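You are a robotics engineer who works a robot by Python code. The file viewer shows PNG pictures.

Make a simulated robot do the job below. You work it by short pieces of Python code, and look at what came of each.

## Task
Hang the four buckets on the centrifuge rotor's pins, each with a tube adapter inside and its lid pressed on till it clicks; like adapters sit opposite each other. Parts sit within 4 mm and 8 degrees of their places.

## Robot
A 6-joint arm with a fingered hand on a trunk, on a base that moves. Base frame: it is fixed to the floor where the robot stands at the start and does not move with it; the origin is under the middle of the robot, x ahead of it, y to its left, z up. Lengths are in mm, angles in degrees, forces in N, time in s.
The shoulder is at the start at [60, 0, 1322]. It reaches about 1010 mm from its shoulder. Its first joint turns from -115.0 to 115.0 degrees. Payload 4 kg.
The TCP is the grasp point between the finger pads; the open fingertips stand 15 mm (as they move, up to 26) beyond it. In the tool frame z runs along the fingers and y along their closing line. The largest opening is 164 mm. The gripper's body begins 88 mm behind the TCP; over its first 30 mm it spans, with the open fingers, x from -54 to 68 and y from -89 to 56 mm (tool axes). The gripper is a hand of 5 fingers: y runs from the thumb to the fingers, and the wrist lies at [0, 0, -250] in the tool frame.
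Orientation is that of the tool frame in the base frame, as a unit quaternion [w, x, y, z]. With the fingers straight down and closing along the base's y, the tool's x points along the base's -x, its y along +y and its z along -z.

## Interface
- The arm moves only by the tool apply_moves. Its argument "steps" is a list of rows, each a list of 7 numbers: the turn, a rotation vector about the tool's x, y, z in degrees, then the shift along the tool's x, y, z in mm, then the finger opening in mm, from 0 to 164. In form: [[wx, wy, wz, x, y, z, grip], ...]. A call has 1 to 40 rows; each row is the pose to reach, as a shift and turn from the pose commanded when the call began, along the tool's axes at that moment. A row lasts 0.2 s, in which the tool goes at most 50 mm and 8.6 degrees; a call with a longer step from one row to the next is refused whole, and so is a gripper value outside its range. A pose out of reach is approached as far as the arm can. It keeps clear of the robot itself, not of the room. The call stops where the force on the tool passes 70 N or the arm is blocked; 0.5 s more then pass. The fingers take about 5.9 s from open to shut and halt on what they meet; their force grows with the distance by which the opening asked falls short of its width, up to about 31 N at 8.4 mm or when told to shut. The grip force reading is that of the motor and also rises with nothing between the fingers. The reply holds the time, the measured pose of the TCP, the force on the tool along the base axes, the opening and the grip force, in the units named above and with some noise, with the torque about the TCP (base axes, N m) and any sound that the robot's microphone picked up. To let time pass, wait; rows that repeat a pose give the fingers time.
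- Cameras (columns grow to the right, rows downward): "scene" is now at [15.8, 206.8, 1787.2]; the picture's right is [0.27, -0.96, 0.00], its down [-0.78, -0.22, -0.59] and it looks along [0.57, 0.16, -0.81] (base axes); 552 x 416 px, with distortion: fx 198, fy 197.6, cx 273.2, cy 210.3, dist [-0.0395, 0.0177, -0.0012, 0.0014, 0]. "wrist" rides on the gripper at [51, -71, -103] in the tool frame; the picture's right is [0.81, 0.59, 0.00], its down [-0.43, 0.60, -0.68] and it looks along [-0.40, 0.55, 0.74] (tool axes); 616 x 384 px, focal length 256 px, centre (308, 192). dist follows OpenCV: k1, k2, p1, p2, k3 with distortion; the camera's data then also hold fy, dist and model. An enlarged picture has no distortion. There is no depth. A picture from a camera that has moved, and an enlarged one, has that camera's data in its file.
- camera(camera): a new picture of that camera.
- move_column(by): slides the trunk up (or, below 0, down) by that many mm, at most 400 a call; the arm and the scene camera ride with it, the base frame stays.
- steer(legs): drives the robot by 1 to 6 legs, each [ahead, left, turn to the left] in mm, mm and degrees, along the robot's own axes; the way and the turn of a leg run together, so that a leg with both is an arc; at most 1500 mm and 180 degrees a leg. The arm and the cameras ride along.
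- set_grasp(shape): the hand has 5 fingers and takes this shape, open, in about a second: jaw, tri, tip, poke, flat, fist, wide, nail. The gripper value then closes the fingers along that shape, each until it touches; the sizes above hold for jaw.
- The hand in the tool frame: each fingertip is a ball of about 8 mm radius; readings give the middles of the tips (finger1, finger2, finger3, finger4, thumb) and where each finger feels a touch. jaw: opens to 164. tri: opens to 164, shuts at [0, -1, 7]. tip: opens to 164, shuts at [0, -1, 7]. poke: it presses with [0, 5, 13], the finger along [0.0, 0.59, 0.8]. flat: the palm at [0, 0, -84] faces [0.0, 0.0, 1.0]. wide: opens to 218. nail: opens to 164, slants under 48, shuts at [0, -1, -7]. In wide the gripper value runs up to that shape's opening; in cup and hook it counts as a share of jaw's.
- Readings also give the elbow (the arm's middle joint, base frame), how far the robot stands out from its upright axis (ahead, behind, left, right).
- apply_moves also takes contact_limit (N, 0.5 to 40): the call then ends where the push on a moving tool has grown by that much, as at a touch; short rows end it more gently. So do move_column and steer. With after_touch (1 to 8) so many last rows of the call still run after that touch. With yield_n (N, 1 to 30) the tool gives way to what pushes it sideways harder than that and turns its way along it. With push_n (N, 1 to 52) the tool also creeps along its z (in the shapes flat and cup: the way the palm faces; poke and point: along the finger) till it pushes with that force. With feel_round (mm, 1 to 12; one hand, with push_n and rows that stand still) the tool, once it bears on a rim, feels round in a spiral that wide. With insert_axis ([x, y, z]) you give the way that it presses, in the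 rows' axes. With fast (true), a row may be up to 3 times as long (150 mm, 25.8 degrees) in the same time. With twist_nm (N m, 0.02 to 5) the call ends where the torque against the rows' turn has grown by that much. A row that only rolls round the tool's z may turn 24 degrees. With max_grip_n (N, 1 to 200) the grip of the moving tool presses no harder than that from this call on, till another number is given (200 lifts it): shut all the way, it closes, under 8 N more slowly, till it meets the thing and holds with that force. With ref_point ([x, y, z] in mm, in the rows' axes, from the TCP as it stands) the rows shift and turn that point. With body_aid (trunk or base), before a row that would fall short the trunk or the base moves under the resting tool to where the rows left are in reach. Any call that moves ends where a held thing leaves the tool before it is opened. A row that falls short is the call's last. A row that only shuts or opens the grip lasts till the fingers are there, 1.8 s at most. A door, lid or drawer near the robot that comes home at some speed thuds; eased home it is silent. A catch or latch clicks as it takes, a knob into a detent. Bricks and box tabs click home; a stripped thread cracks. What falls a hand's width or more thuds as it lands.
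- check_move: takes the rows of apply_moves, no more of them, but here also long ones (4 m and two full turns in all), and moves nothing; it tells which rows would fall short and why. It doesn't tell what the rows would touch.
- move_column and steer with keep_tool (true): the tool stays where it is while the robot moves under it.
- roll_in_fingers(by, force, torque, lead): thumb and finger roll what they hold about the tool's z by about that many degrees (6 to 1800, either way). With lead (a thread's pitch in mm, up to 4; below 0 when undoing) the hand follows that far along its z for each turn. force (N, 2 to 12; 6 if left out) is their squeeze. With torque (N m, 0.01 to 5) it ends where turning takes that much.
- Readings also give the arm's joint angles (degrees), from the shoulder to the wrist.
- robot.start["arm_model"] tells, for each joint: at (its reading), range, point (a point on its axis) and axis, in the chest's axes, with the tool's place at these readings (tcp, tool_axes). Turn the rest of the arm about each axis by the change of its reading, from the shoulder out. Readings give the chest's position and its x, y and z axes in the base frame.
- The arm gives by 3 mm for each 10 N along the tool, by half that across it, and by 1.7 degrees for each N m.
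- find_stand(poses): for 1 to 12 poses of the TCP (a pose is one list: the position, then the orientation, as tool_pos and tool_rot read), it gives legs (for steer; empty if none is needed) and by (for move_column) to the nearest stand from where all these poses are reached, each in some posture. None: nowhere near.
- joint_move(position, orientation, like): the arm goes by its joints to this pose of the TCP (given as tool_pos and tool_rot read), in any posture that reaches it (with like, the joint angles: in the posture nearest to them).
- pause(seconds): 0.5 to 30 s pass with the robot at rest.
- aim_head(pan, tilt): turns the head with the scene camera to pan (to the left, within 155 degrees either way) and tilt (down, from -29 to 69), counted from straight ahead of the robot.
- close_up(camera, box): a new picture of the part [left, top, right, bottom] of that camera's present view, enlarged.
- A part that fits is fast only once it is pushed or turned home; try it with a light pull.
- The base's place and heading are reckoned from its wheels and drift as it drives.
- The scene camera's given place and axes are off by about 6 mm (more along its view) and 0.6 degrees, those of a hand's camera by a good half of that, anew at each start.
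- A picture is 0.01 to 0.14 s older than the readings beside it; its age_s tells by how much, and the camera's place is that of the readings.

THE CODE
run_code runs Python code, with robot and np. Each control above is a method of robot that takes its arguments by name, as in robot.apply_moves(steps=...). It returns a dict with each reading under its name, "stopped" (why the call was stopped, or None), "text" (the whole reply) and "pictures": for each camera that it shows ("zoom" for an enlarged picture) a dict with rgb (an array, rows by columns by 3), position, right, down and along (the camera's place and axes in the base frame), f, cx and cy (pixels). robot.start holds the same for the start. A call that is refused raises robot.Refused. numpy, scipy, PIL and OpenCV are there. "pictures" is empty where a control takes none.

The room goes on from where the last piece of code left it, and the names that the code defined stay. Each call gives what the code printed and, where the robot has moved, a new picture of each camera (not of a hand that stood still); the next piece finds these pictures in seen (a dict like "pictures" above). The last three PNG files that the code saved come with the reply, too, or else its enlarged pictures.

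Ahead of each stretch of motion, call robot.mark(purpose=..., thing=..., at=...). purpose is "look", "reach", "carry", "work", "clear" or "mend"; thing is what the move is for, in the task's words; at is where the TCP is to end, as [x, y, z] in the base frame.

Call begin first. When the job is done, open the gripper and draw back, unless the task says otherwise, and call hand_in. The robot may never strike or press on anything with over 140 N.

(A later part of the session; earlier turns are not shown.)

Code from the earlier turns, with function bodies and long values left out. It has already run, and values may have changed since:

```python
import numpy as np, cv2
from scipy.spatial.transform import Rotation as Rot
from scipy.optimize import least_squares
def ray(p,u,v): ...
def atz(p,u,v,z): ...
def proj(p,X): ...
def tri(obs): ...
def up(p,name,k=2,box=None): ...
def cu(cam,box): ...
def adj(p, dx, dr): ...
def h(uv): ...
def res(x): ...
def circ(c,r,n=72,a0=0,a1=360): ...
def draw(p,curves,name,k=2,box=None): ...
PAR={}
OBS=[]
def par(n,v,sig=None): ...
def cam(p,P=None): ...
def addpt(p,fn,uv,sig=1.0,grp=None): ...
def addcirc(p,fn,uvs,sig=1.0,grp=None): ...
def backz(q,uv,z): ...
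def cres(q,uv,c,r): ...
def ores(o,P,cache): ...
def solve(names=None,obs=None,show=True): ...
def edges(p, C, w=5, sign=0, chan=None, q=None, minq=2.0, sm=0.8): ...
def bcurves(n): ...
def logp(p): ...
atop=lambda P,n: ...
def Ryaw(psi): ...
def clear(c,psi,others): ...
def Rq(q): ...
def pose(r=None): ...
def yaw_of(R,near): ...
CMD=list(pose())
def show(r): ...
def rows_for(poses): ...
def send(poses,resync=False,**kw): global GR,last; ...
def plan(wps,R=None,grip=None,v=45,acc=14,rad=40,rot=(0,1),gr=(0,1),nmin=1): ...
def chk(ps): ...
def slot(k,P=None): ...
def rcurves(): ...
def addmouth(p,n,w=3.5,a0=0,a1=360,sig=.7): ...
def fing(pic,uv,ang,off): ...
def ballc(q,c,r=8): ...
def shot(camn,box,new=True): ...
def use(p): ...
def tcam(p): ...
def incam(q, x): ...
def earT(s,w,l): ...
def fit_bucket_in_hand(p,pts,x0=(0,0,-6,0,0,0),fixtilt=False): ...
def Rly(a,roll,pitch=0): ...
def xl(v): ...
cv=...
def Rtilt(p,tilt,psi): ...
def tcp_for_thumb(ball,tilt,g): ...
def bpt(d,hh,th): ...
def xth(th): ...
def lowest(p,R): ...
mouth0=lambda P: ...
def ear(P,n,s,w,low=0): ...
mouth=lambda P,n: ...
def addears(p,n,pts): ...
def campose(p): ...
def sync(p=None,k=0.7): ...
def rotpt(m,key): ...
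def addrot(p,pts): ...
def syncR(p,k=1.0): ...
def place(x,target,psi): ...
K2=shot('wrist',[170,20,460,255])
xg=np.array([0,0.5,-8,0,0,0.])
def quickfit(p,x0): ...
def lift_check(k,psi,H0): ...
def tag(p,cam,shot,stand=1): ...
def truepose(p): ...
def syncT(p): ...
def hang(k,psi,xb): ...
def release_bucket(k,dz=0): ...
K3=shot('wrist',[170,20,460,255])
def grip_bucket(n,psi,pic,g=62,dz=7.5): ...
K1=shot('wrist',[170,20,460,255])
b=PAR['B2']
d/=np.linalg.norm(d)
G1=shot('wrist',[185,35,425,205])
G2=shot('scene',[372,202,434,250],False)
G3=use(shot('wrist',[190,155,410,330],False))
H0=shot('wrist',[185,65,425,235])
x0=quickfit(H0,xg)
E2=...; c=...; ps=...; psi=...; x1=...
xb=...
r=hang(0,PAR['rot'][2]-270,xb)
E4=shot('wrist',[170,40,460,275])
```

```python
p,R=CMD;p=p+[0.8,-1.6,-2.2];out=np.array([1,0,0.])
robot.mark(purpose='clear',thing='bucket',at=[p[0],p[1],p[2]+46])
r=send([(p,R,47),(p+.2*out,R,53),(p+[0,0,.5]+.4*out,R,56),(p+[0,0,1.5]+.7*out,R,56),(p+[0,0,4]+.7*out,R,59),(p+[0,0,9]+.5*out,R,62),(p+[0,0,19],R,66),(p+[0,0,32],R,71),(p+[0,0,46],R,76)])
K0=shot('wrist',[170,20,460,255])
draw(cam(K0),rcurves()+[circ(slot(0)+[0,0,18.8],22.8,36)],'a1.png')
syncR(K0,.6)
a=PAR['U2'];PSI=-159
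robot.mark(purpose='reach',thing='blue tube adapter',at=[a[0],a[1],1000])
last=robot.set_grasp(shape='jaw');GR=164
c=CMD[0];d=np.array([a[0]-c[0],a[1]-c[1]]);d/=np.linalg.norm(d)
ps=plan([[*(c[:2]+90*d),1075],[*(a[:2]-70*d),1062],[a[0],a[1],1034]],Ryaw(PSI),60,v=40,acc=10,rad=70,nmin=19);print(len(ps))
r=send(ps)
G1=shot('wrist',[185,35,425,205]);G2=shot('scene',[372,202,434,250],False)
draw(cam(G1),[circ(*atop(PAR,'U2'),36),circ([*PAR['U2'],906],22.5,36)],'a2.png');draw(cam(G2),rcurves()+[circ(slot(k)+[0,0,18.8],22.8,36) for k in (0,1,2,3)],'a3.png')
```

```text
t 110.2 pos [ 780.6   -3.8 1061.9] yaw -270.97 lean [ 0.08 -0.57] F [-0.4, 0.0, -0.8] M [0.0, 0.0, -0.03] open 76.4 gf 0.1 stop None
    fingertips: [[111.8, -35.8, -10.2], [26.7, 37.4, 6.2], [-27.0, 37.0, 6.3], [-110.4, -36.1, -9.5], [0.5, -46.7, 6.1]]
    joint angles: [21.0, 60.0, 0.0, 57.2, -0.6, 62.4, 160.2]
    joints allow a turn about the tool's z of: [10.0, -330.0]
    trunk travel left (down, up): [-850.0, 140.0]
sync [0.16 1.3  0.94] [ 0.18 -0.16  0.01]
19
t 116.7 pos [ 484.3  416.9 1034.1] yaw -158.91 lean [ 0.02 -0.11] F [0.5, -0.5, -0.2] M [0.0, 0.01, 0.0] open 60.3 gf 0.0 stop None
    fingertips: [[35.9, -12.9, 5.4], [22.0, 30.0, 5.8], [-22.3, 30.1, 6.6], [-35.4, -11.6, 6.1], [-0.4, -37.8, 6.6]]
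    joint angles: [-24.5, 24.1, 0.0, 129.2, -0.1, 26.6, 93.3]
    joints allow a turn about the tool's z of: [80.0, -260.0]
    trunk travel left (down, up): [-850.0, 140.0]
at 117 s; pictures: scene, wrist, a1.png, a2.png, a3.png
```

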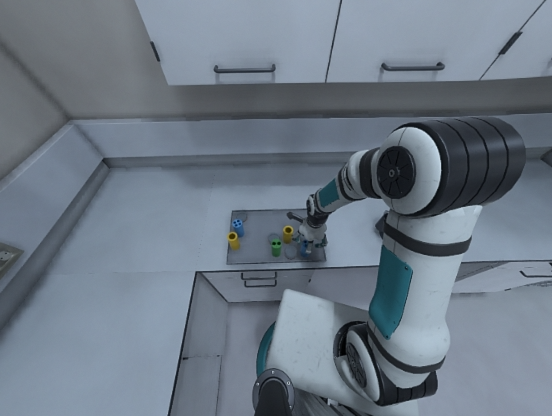

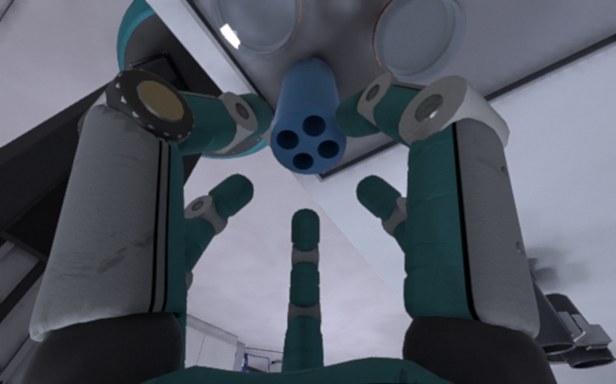

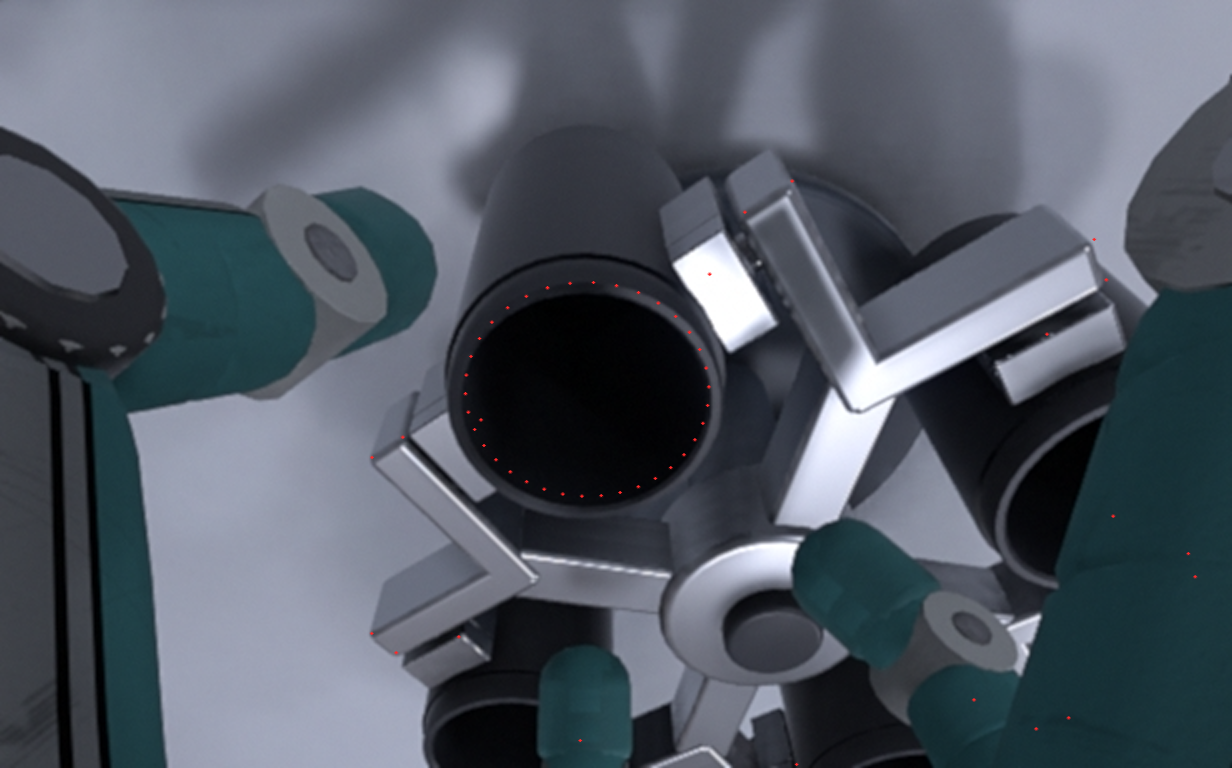

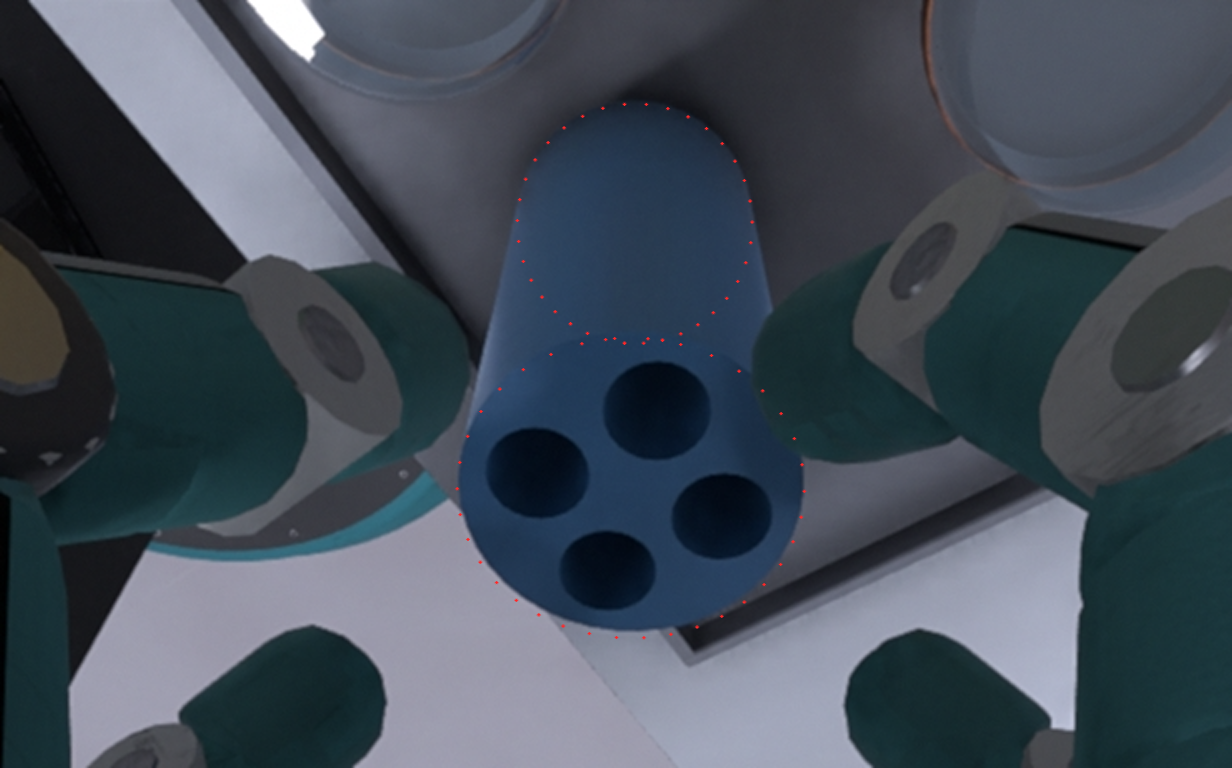

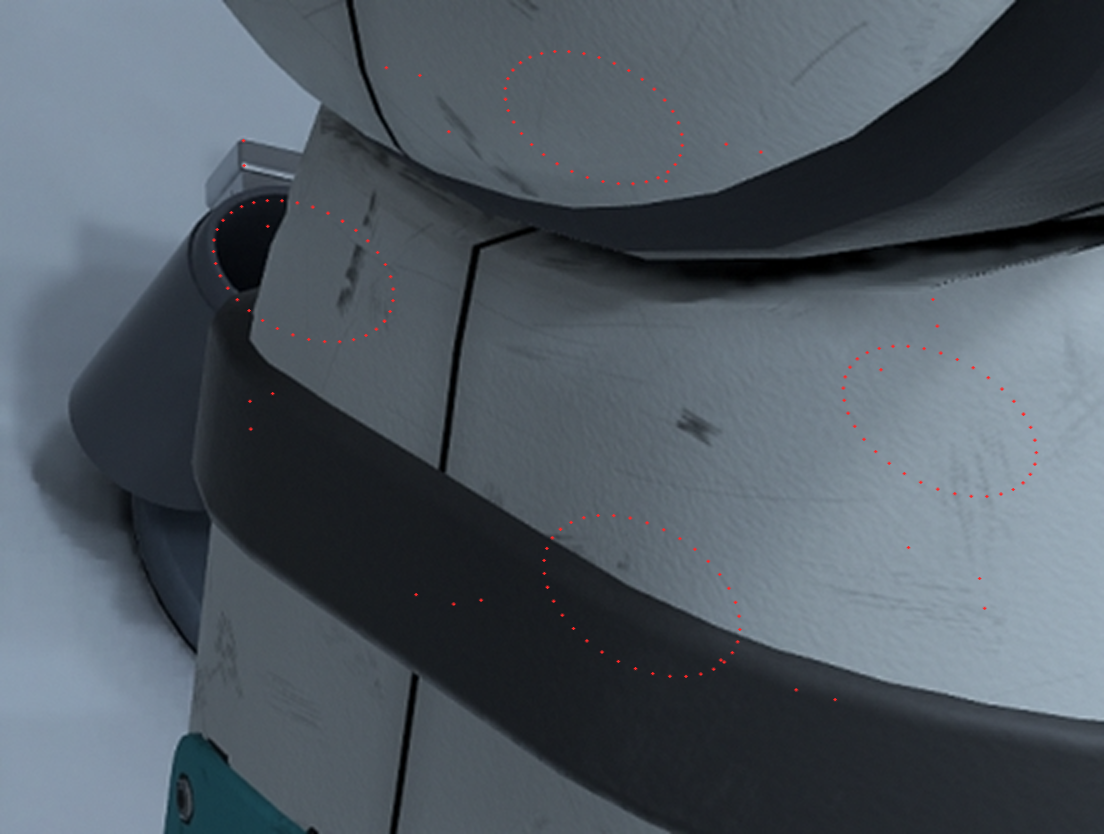

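```python
addrot(K0,{(0,-1,'i'):(740,220),(0,-1,'o'):(790,187),(0,1,'i'):(405,443),(0,1,'o'):(375,463),(1,-1,'o'):(373,636),(1,-1,'i'):(396,656),(3,1,'d'):(877,361),(3,1,'o'):(1088,244),(3,1,'i'):(1101,286),(3,1,'c'):(852,413),(0,1,'c'):(541,581)})
addrot(K1,{(1,-1,'i'):(739,212),(1,-1,'o'):(789,178),(1,1,'i'):(393,437),(1,1,'o'):(362,459),(2,-1,'o'):(363,635),(2,-1,'i'):(387,655),(0,1,'d'):(879,359),(0,1,'o'):(1098,236),(0,1,'i'):(1112,279),(0,1,'c'):(853,409),(1,1,'c'):(534,579)})
addrot(K3,{(3,-1,'i'):(745,210),(3,-1,'o'):(795,176),(3,1,'i'):(398,435),(3,1,'o'):(366,456),(0,-1,'o'):(365,634),(0,-1,'i'):(389,654),(2,1,'d'):(884,361),(2,1,'c'):(859,410),(3,1,'c'):(538,579)})
solve(show=False);print(PAR['rot'],PAR['eW'],PAR['bk'])
def hungpose(k,v):
    # v: radial, tangential, z of rim over pin, swing (top outward +), yaw
    a=np.radians(PAR['rot'][2]+90*k);e=np.array([np.cos(a),np.sin(a),0]);n=np.array([-e[1],e[0],0])
    R=Rot.from_rotvec(n*np.radians(v[3]))*Ryaw(PAR['rot'][2]+90*k+90+v[4])
    return np.r_[slot(k)+v[0]*e+v[1]*n+[0,0,v[2]],np.degrees(R.as_rotvec())]
HB={}
KP={0:(K0,{(1,-1,0):(722,231),(1,1,0):(777,324),(1,-1,1):(708,176),(-1,-1,0):(413,434),(-1,1,0):(478,502)}),
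1:(K1,{(1,-1,0):(725,225),(1,1,0):(781,319),(1,-1,1):(707,165),(-1,-1,0):(403,434),(-1,1,0):(472,501)}),
2:(K2,{(1,-1,0):(711,222),(1,1,0):(769,319),(1,-1,1):(702,174),(-1,-1,0):(398,436),(-1,1,0):(468,504)}),
3:(K3,{(1,-1,0):(728,220),(1,1,0):(785,314),(1,-1,1):(713,167),(-1,-1,0):(411,430),(-1,1,0):(478,499)})}
for k,(p,pts) in KP.items():
    q=cam(p);v=np.array([0,0,19,0,0.])
    for w in (9,4):
        qq=incam(q,hungpose(k,v));e1=edges(logp(p),circ([0,0,0],22.8,48),w=w,sign=1,q=qq,minq=1.5);e2=edges(p,circ([0,0,87.06],26,20,-54-55,-54+45),w=w,sign=0,q=qq,minq=.7)
        def f(v):
            qq=incam(q,hungpose(k,v))
            return np.concatenate([cres(qq,e1,np.zeros(3),22.8)/1.4,cres(qq,e2,np.array([0,0,87.06]),26)]+[proj(qq,earT(*kk))[0]-h(uv) for kk,uv in pts.items()])
        r=least_squares(f,v,loss='cauchy',f_scale=w/4);v=r.x
    HB[k]=v;print(k,v,np.sqrt(np.mean(r.fun**2)).round(2),len(e2))
def chroma(p,col):
    a=p['rgb'].astype(float)+8;s=a.sum(2)
    g={'U':(a[...,2]-a[...,0])/s,'Y':(a[...,0]+a[...,1]-2*a[...,2])/s/1.5,'L':(a[...,0]-a[...,2])/s}[col]*300
    q=dict(p);q['rgb']=np.repeat(g[...,None],3,2);return q
def lin(p,col):
    a=p['rgb'].astype(float)
    g={'U':a[...,2]-1.2*a[...,0],'Y':.6*(a[...,0]+a[...,1])-a[...,2],'L':1.2*a[...,0]-a[...,2]}[col]
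    q=dict(p);q['rgb']=np.repeat(g[...,None],3,2);return q
def addatop(p,n):
    use(p);d=PAR[n]-p['position'][:2];a=np.degrees(np.arctan2(d[1],d[0]))
    for w in (9,3):
        OBS[:]=[o for o in OBS if not(o['p'] is p and o['grp']==n)]
        e=edges(lin(p,n[0]),circ(*atop(PAR,n),30,a-85,a+85),w=w,sign=-1,minq=1.5)
        addcirc(p,lambda P:atop(P,n),e,.7,grp=n);solve([n,p['shot']],obs=[o for o in OBS if o['grp']==n],show=w==3)
addatop(G1,'U2');print(PAR[G1['shot']])
draw(cam(G1),[circ(*atop(PAR,'U2'),36),circ([*PAR['U2'],906],22.5,36)],'a2.png')
```

```text
[ 700.97   -0.4    -2.08 1005.66   78.06   28.51   40.07    8.91   88.06 1014.89 1024.85] [ 3.    0.8   5.49  0.41 -0.42 -0.47] [993.6   22.8   36.7   10.62  10.66  37.08]
0 [ 0.5  -0.22 21.54 -0.67  0.08] 0.51 19
1 [-0.78 -0.36 21.03 -2.33 -0.25] 0.3 20
2 [ 2.02  0.75 21.23  3.7   0.08] 0.42 20
3 [ 0.04 -0.66 21.57 -0.75  0.53] 0.38 20
U2 [486.04 417.97] +- [0.1 0.1]
[-0.06  0.92 -0.33 -0.09 -0.02 -0.01]
at 117 s; pictures: a2.png
```

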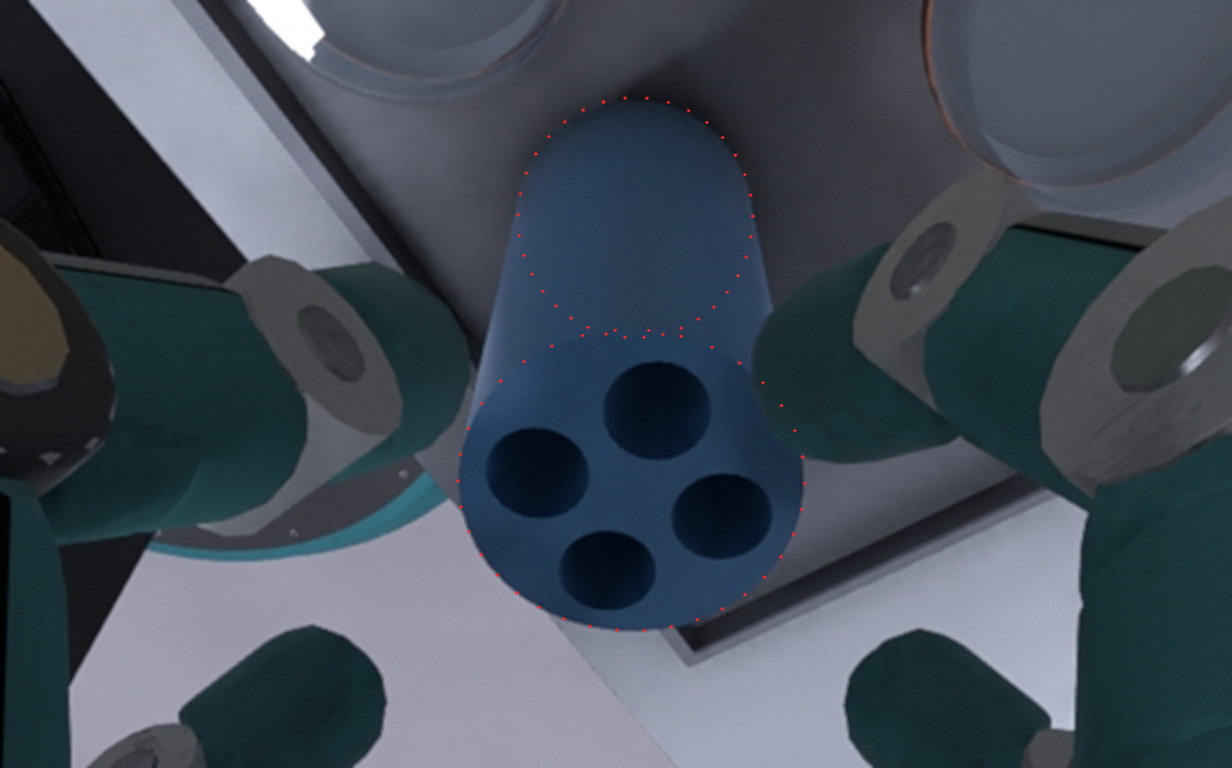

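```python
AH=[96.0]
def fit_adapter(p,col,x0=(0,0,-1.5,0,0,0),fixtilt=None):
    q=tcam(p);x=np.r_[x0[:5],AH[0]];ra=PAR['ad'][1];L=lin(p,col)
    X=lambda x:np.r_[x[:5],0]
    for w in (10,4):
        qq=incam(q,X(x))
        e1=np.vstack([edges(L,circ([0,0,0],ra,10,a-17,a+17),w=w,sign=-1,q=qq,minq=1.5).reshape(-1,2) for a in (18,90,162,234)])
        e3=edges(p,circ([0,0,0],ra,12,-54-25,-54+25),w=w,sign=0,q=qq,minq=1.0).reshape(-1,2) if w==4 else np.zeros((0,2))
        e2=edges(L,circ([0,0,x[5]],ra,24,-54-62,-54+62),w=w,sign=-1,q=qq,minq=1)
        def f(x):
            qq=incam(q,X(x))
            return np.concatenate([cres(qq,np.vstack([e1,e3]),np.zeros(3),ra)/1.2,cres(qq,e2,np.array([0,0,x[5]]),ra),(x[3:5]-fixtilt)/0.02 if fixtilt is not None else x[3:5]/10,[(x[5]-AH[0])/(10 if fixtilt is not None else .01)]])
        r=least_squares(f,x,loss='soft_l1');x=r.x
    print('adapter in hand',x,'rms',np.sqrt(np.mean(r.fun**2)).round(2),len(e1),len(e3),len(e2));return X(x),x[5]
def acv(): return [circ([0,0,0],22.5,36),circ([0,0,AH[0]],22.5,36)]
def grip_adapter(n,psi,pic,g=54):
    syncT(pic);b=PAR[n];zr=PAR['ad'][0]
    ps=plan([[b[0],b[1],zr+18],[b[0],b[1],zr-1.5]],Ryaw(psi),g,v=14,acc=8,rad=8,gr=(0,.4))
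    ps+=[(ps[-1][0],ps[-1][1],39)]
    return send(ps,max_grip_n=11)
r=grip_adapter('U2',PSI,G1)
H0=shot('wrist',[185,65,425,235])
dn=campose(H0)[1].inv().apply([0,0,-1]);tl=np.degrees([-dn[1],dn[0]]);print(tl)
xa,ah=fit_adapter(H0,'U',fixtilt=tl)
draw(incam(tcam(H0),xa),acv(),'a1.png')
```

```text
syncT [ 483.47  416.64 1033.94] [-2.59 -1.3  -0.06] [-0.15  0.07 -0.14] shot err [-0.06  0.92 -0.33 -0.09 -0.02 -0.01]
t 122.7 pos [ 487.3  418.4 1000.5] yaw -158.91 lean [ 0.02 -0.11] F [0.7, 0.0, -0.1] M [0.02, 0.01, -0.04] open 43.2 gf 11.0 stop None
    fingertips: [[25.9, -8.1, 4.6], [15.9, 22.2, 4.8], [-15.8, 23.8, 6.0], [-26.9, -9.3, 4.7], [-0.2, -27.8, 5.8]]
    touch: [[20.3, -6.4, 4.9], [11.7, 16.5, 5.6], [-14.0, 18.3, 5.9], [-21.3, -7.0, 4.2], [0.5, -22.3, 6.1]]
    joint angles: [-24.5, 29.6, 0.0, 127.7, -0.1, 22.5, 93.4]
    joints allow a turn about the tool's z of: [80.0, -260.0]
    trunk travel left (down, up): [-850.0, 140.0]
[ 0.07 -0.07]
adapter in hand [-0.35  0.18 -2.63  0.07 -0.05 95.31] rms 0.72 39 12 24
at 123 s; pictures: scene, wrist, a1.png
```

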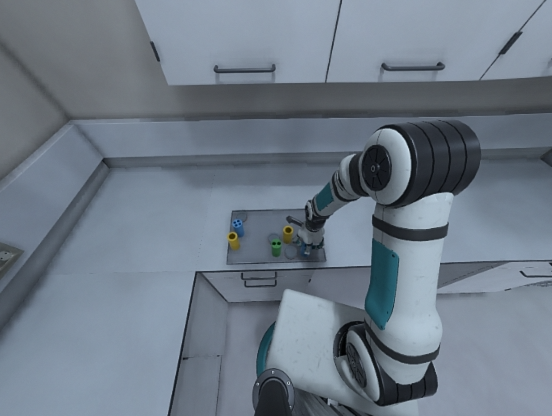

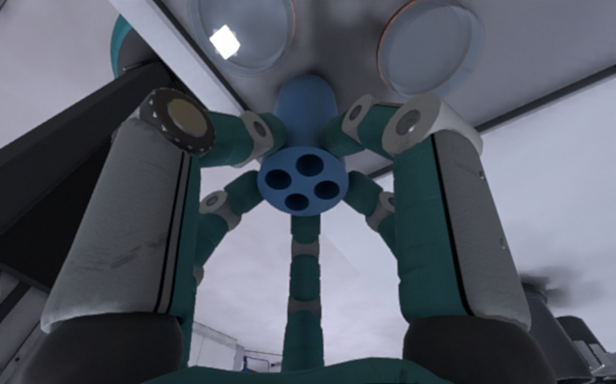

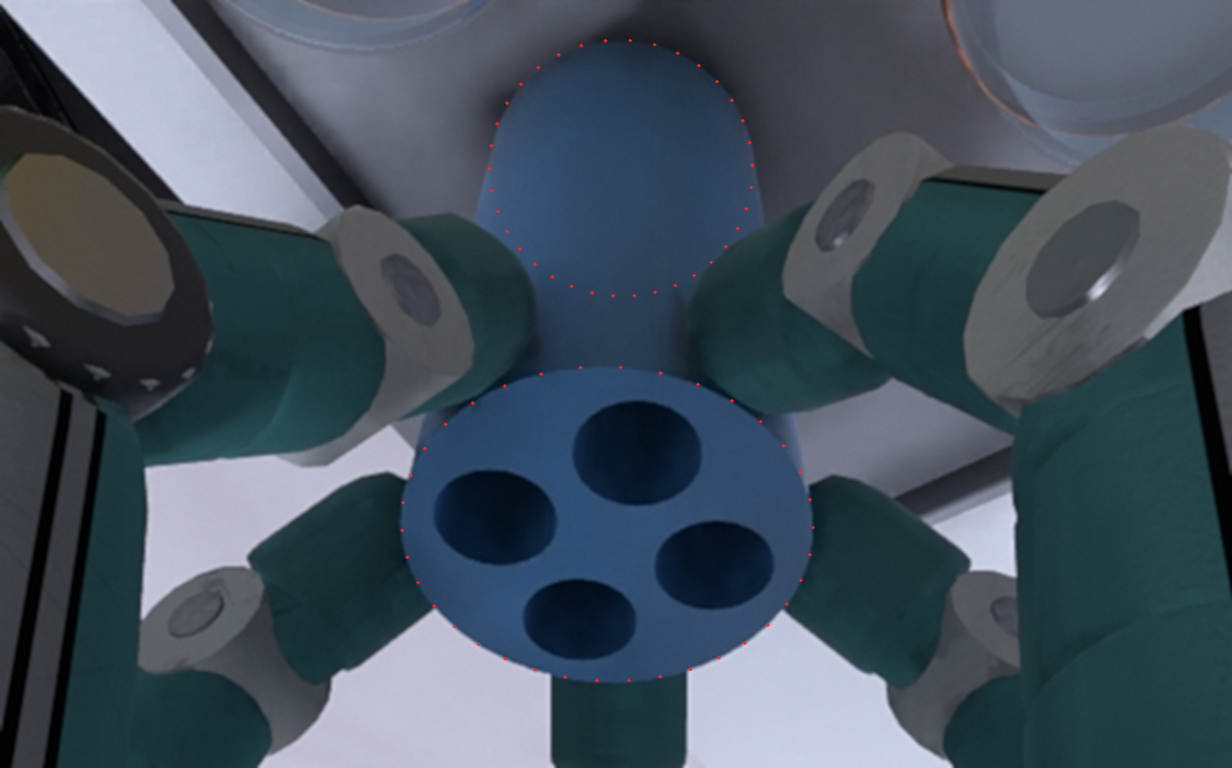

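```python
AH[0]=95.5;RIM=21.3
def carry_adapter(k,col,xa,up_to=1148,name='blue'):
    s=slot(k);c=CMD[0];zt=s[2]+RIM+99+xa[2]+10
    robot.mark(purpose='carry',thing=name+' tube adapter',at=[s[0],s[1],s[2]+RIM+12])
    d=s[:2]-c[:2];d/=np.linalg.norm(d)
    wp=[[c[0],c[1],up_to]]+([[*(s[:2]-170*d),zt+18]] if up_to<1140 else [])+[[s[0],s[1],zt+18],[s[0],s[1],zt]]
    ps=plan(wp,Ryaw(PSI),39,v=40,acc=9,rad=[35,70,18] if up_to<1140 else [35,18]);print(len(ps))
    return send(ps)
r=carry_adapter(2,'U',xa,1065)
E2=shot('wrist',[170,0,460,235]);E6=shot('wrist',[240,45,375,130],False);E3=shot('scene',[385,205,440,247],False)
xa,_=fit_adapter(E2,'U',xa)
draw(cam(E2),rcurves()+[circ(slot(2)+[0,0,RIM],22.8,36)],'a1.png');draw(incam(tcam(E6),xa),acv(),'a2.png');draw(cam(E3),rcurves()+[circ(slot(2)+[0,0,RIM],22.8,36)],'a3.png')
```

```text
18
t 127.8 pos [ 624.     2.3 1130.3] yaw -158.91 lean [0.11 0.02] F [-0.5, -0.1, -0.6] M [-0.01, 0.0, -0.03] open 42.9 gf 10.4 stop None
    fingertips: [[24.9, -8.5, 4.6], [15.9, 22.2, 4.8], [-17.3, 22.6, 5.8], [-26.9, -9.3, 4.7], [-0.2, -27.8, 5.8]]
    touch: [[20.2, -7.8, 4.9], [12.0, 16.9, 5.0], [-13.6, 19.1, 6.5], [-22.2, -7.3, 5.3], [1.6, -21.3, 5.9]]
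    joint angles: [26.4, 31.5, 0.0, 96.7, 0.3, 51.7, 42.2]
    joints allow a turn about the tool's z of: [130.0, -210.0]
    trunk travel left (down, up): [-850.0, 140.0]
adapter in hand [-0.33  0.   -2.75  0.12  0.06 95.5 ] rms 0.48 39 12 24
at 129 s; pictures: scene, wrist, a1.png, a2.png, a3.png
```

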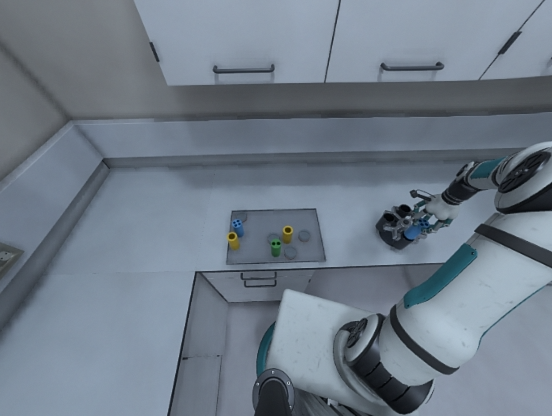

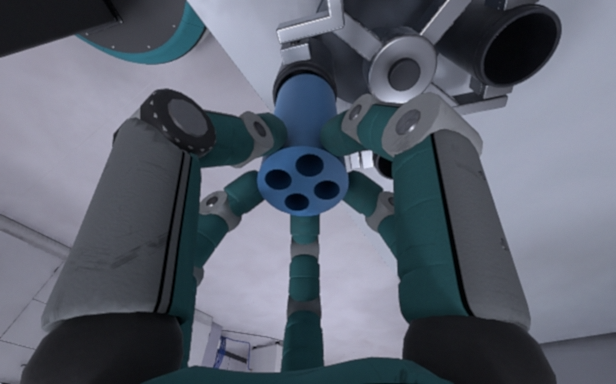

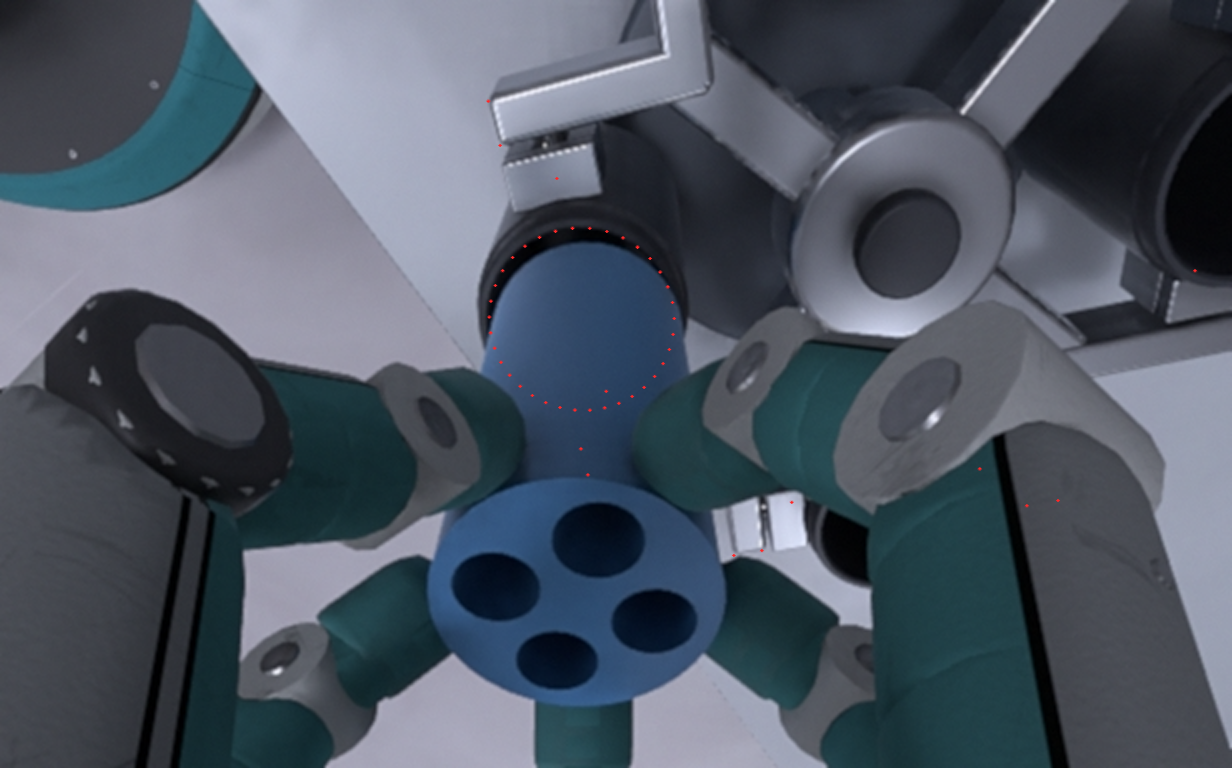

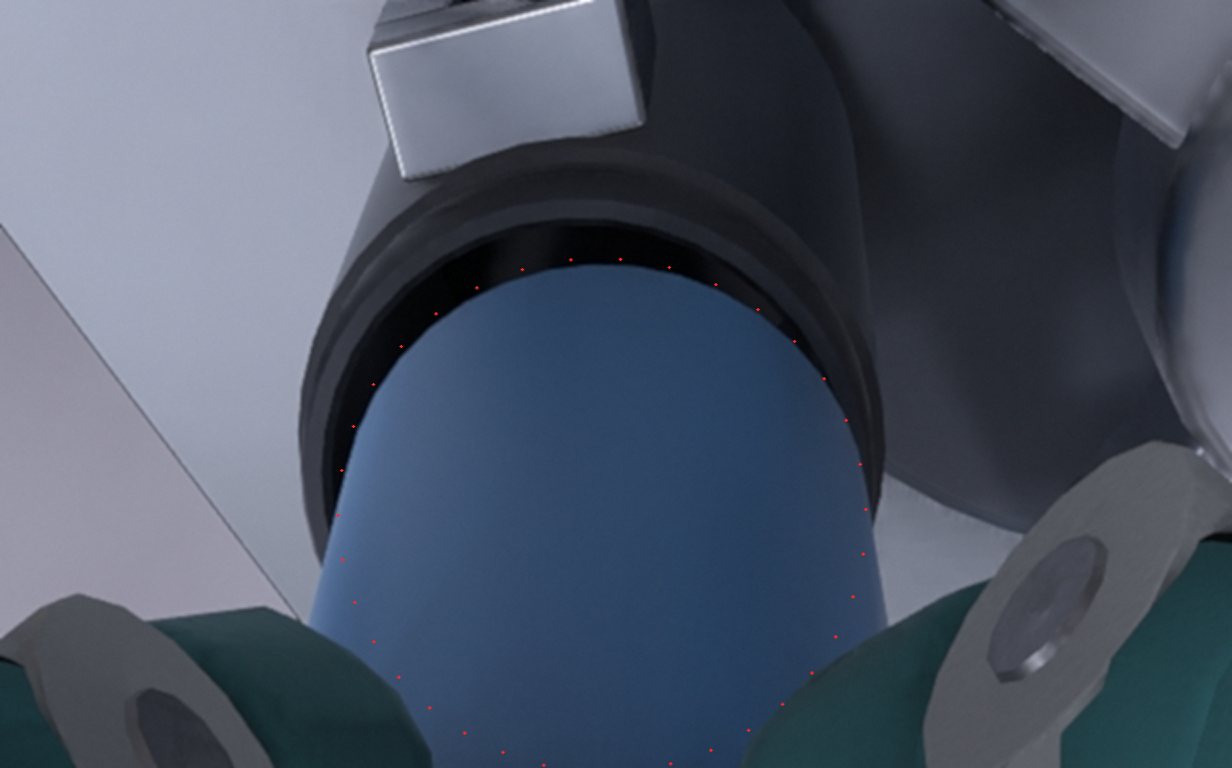

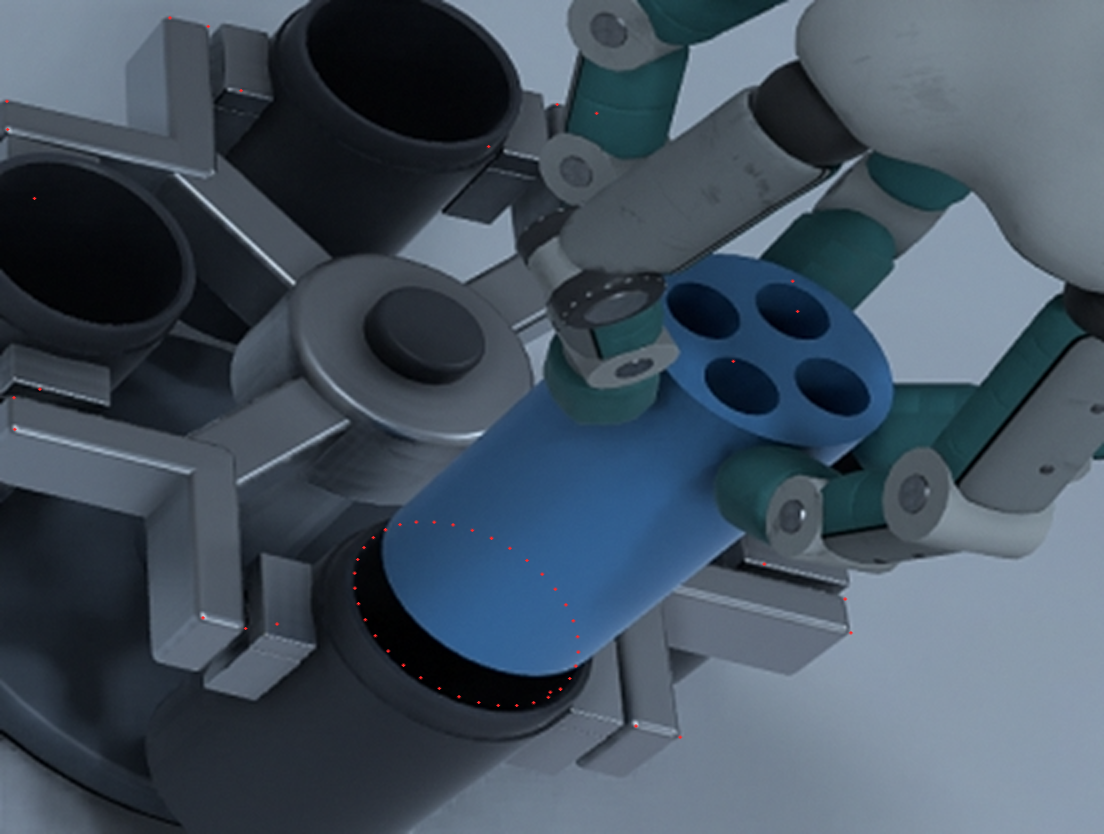

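```python
def fitc(q,e,c0,r,freer=False):
    f=lambda v:np.r_[cres(q,e,np.array([v[0],v[1],c0[2]]),v[2]),(v[2]-r)/(5 if freer else .001)]
    s=least_squares(f,[c0[0],c0[1],r],loss='cauchy',f_scale=.7);return np.array([*s.x[:2],c0[2]]),s.x[2],np.median(np.abs(s.fun))
def rel_adapter(k,col,xa,pics,names=('a1.png','a2.png')):
    p,R=truepose(pics[0]);foot=p+R.apply(xa[:3]+Rot.from_rotvec(np.radians(xa[3:6])).apply([0,0,AH[0]]));m0=slot(k)+[0,0,RIM]
    A=[];b=[]
    for pic,nm in zip(pics,names):
        q=cam(pic);d=q['position']-m0;a=np.degrees(np.arctan2(d[1],d[0]));c=foot.copy();m=m0.copy()
        for w in (10,3):
            e=edges(lin(pic,col),circ(c,22.35,40,a-68,a+68),w=w,sign=-1,q=q,minq=1);c,_,r1=fitc(q,e,c,22.35)
        for w in (8,4,2.5):
            e2=edges(logp(pic),circ(m,22.85,40,a-68,a+68),w=w,sign=1,q=q,minq=1.5);m,_,r2=fitc(q,e2,m,22.85)
        print(pic['cam'],'foot',c,'mouth',m,'diff',c-m,'radii',round(fitc(q,e,c,22.35,True)[1],2),round(fitc(q,e2,m,22.85,True)[1],2),'res',round(r1,2),round(r2,2),len(e),len(e2))
        draw(q,[circ(c,22.35,20,a-80,a+80),circ(m,22.85,20,a-80,a+80)],nm)
        sg=.15 if pic['cam']=='eW' else .25
        for i in (0,1): row=np.zeros(3);row[i]=1;row[2]=-d[i]/d[2];A.append(row/sg);b.append((c-m)[i]/sg)
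    A.append([0,0,1/.8]);b.append(0)
    v=np.linalg.lstsq(np.array(A),np.array(b),rcond=None)[0];print('offset',v,'resid',np.array(A)@v-b)
    return np.array([v[0],v[1],v[2]+foot[2]-m0[2]])
off=rel_adapter(2,'U',xa,[E6,E3]);print(off,slot(2))
```

```text
eW foot [ 624.92    2.59 1038.37] mouth [ 623.32    2.33 1026.96] diff [ 1.6   0.25 11.41] radii 22.6 23.09 res 0.3 0.33 40 36
eS foot [ 623.64    2.82 1038.37] mouth [ 621.68    2.52 1026.96] diff [ 1.97  0.3  11.41] radii 22.41 23.15 res 0.02 0.01 40 40
offset [1.66 0.41 0.34] resid [ 0.15  0.22 -0.24 -0.36  0.42]
[ 1.66  0.41 11.74] [ 622.96    2.43 1005.66]
at 129 s; pictures: a1.png, a2.png
```

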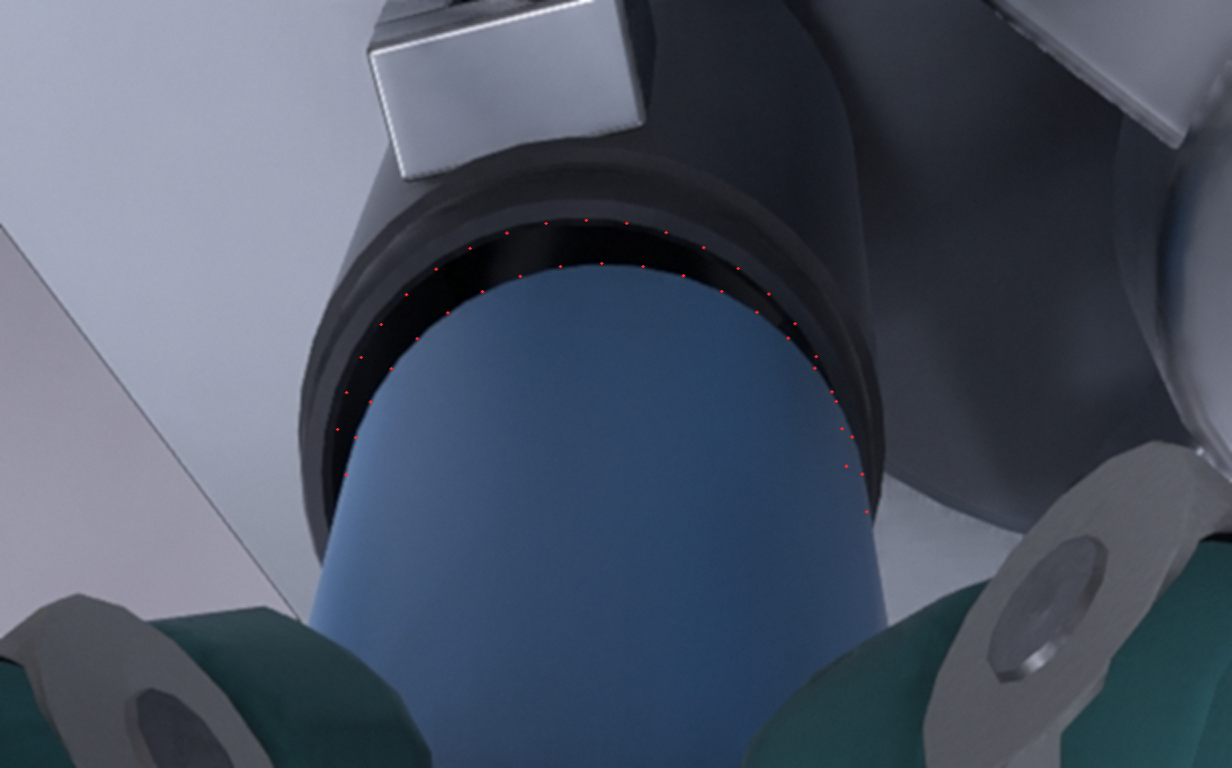

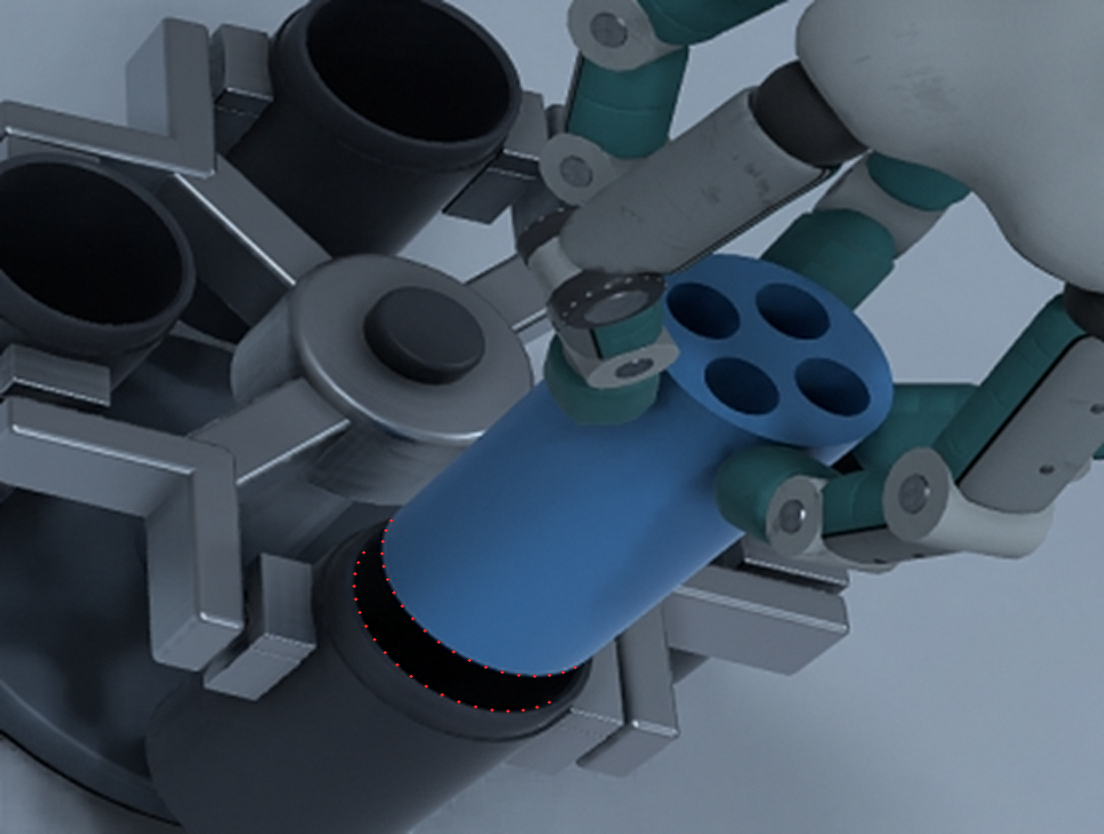

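```python
def insert_adapter(off,xa,pic):
    syncT(pic);p,R=CMD
    Rb=Rot.from_rotvec(np.radians(xa[3:6]));fT=xa[:3]+Rb.apply([0,0,AH[0]]);foot=p+R.apply(fT)
    axw=(R*Rb).apply([0,0,1]);rv=np.cross(axw,[0,0,-1]);print('tilt',np.degrees(rv))
    R2=Rot.from_rotvec(rv)*R if np.degrees(np.linalg.norm(rv))>.6 else R
    base=foot-off-R2.apply(fT)   # foot edge level with the rim
    D=AH[0]-13.5
    return send([(base+[0,0,d],R2,39) for d in (min(6.5,off[2]-2),2,-3,-40,-D+9,-D+5,-D+2,-D)],contact_limit=4)
r=insert_adapter(off,xa,E2)
E4=shot('wrist',[170,40,460,275]);E5=shot('scene',[380,200,445,250],False);up(E4,'a1.png');up(E5,'a2.png')
```

```text
syncT [ 624.97    2.51 1131.14] [ 2.01  0.08 -2.2 ] [ 0.21  0.09 -0.14] shot err None
tilt [-0.36  0.02  0.  ]
t 136.5 pos [ 622.4    1.4 1040. ] yaw -158.91 lean [0.23 0.04] F [1.5, -0.7, 0.5] M [-0.03, -0.01, 0.0] open 43.4 gf 11.4 stop stopped in row 8: the force on the tool changed by as much as was asked; the commanded pose now lies on the row's line, as far along as the tool got
    fingertips: [[25.5, -8.0, 5.3], [15.7, 22.7, 6.2], [-15.6, 22.7, 5.5], [-26.9, -9.3, 4.7], [-0.9, -27.1, 6.2]]
    touch: [[19.6, -8.1, 6.5], [13.2, 17.8, 7.7], [-13.7, 17.9, 4.8], [-22.3, -7.6, 6.9], [1.1, -22.1, 5.8]]
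    joint angles: [26.5, 40.3, 0.0, 97.6, 0.4, 41.9, 42.0]
    joints allow a turn about the tool's z of: [130.0, -210.0]
    trunk travel left (down, up): [-850.0, 140.0]
    stopped in row 8: the force on the tool changed by as much as was asked; the commanded pose now lies on the row's line, as far along as the tool got
at 137 s; pictures: scene, wrist, a1.png, a2.png
```

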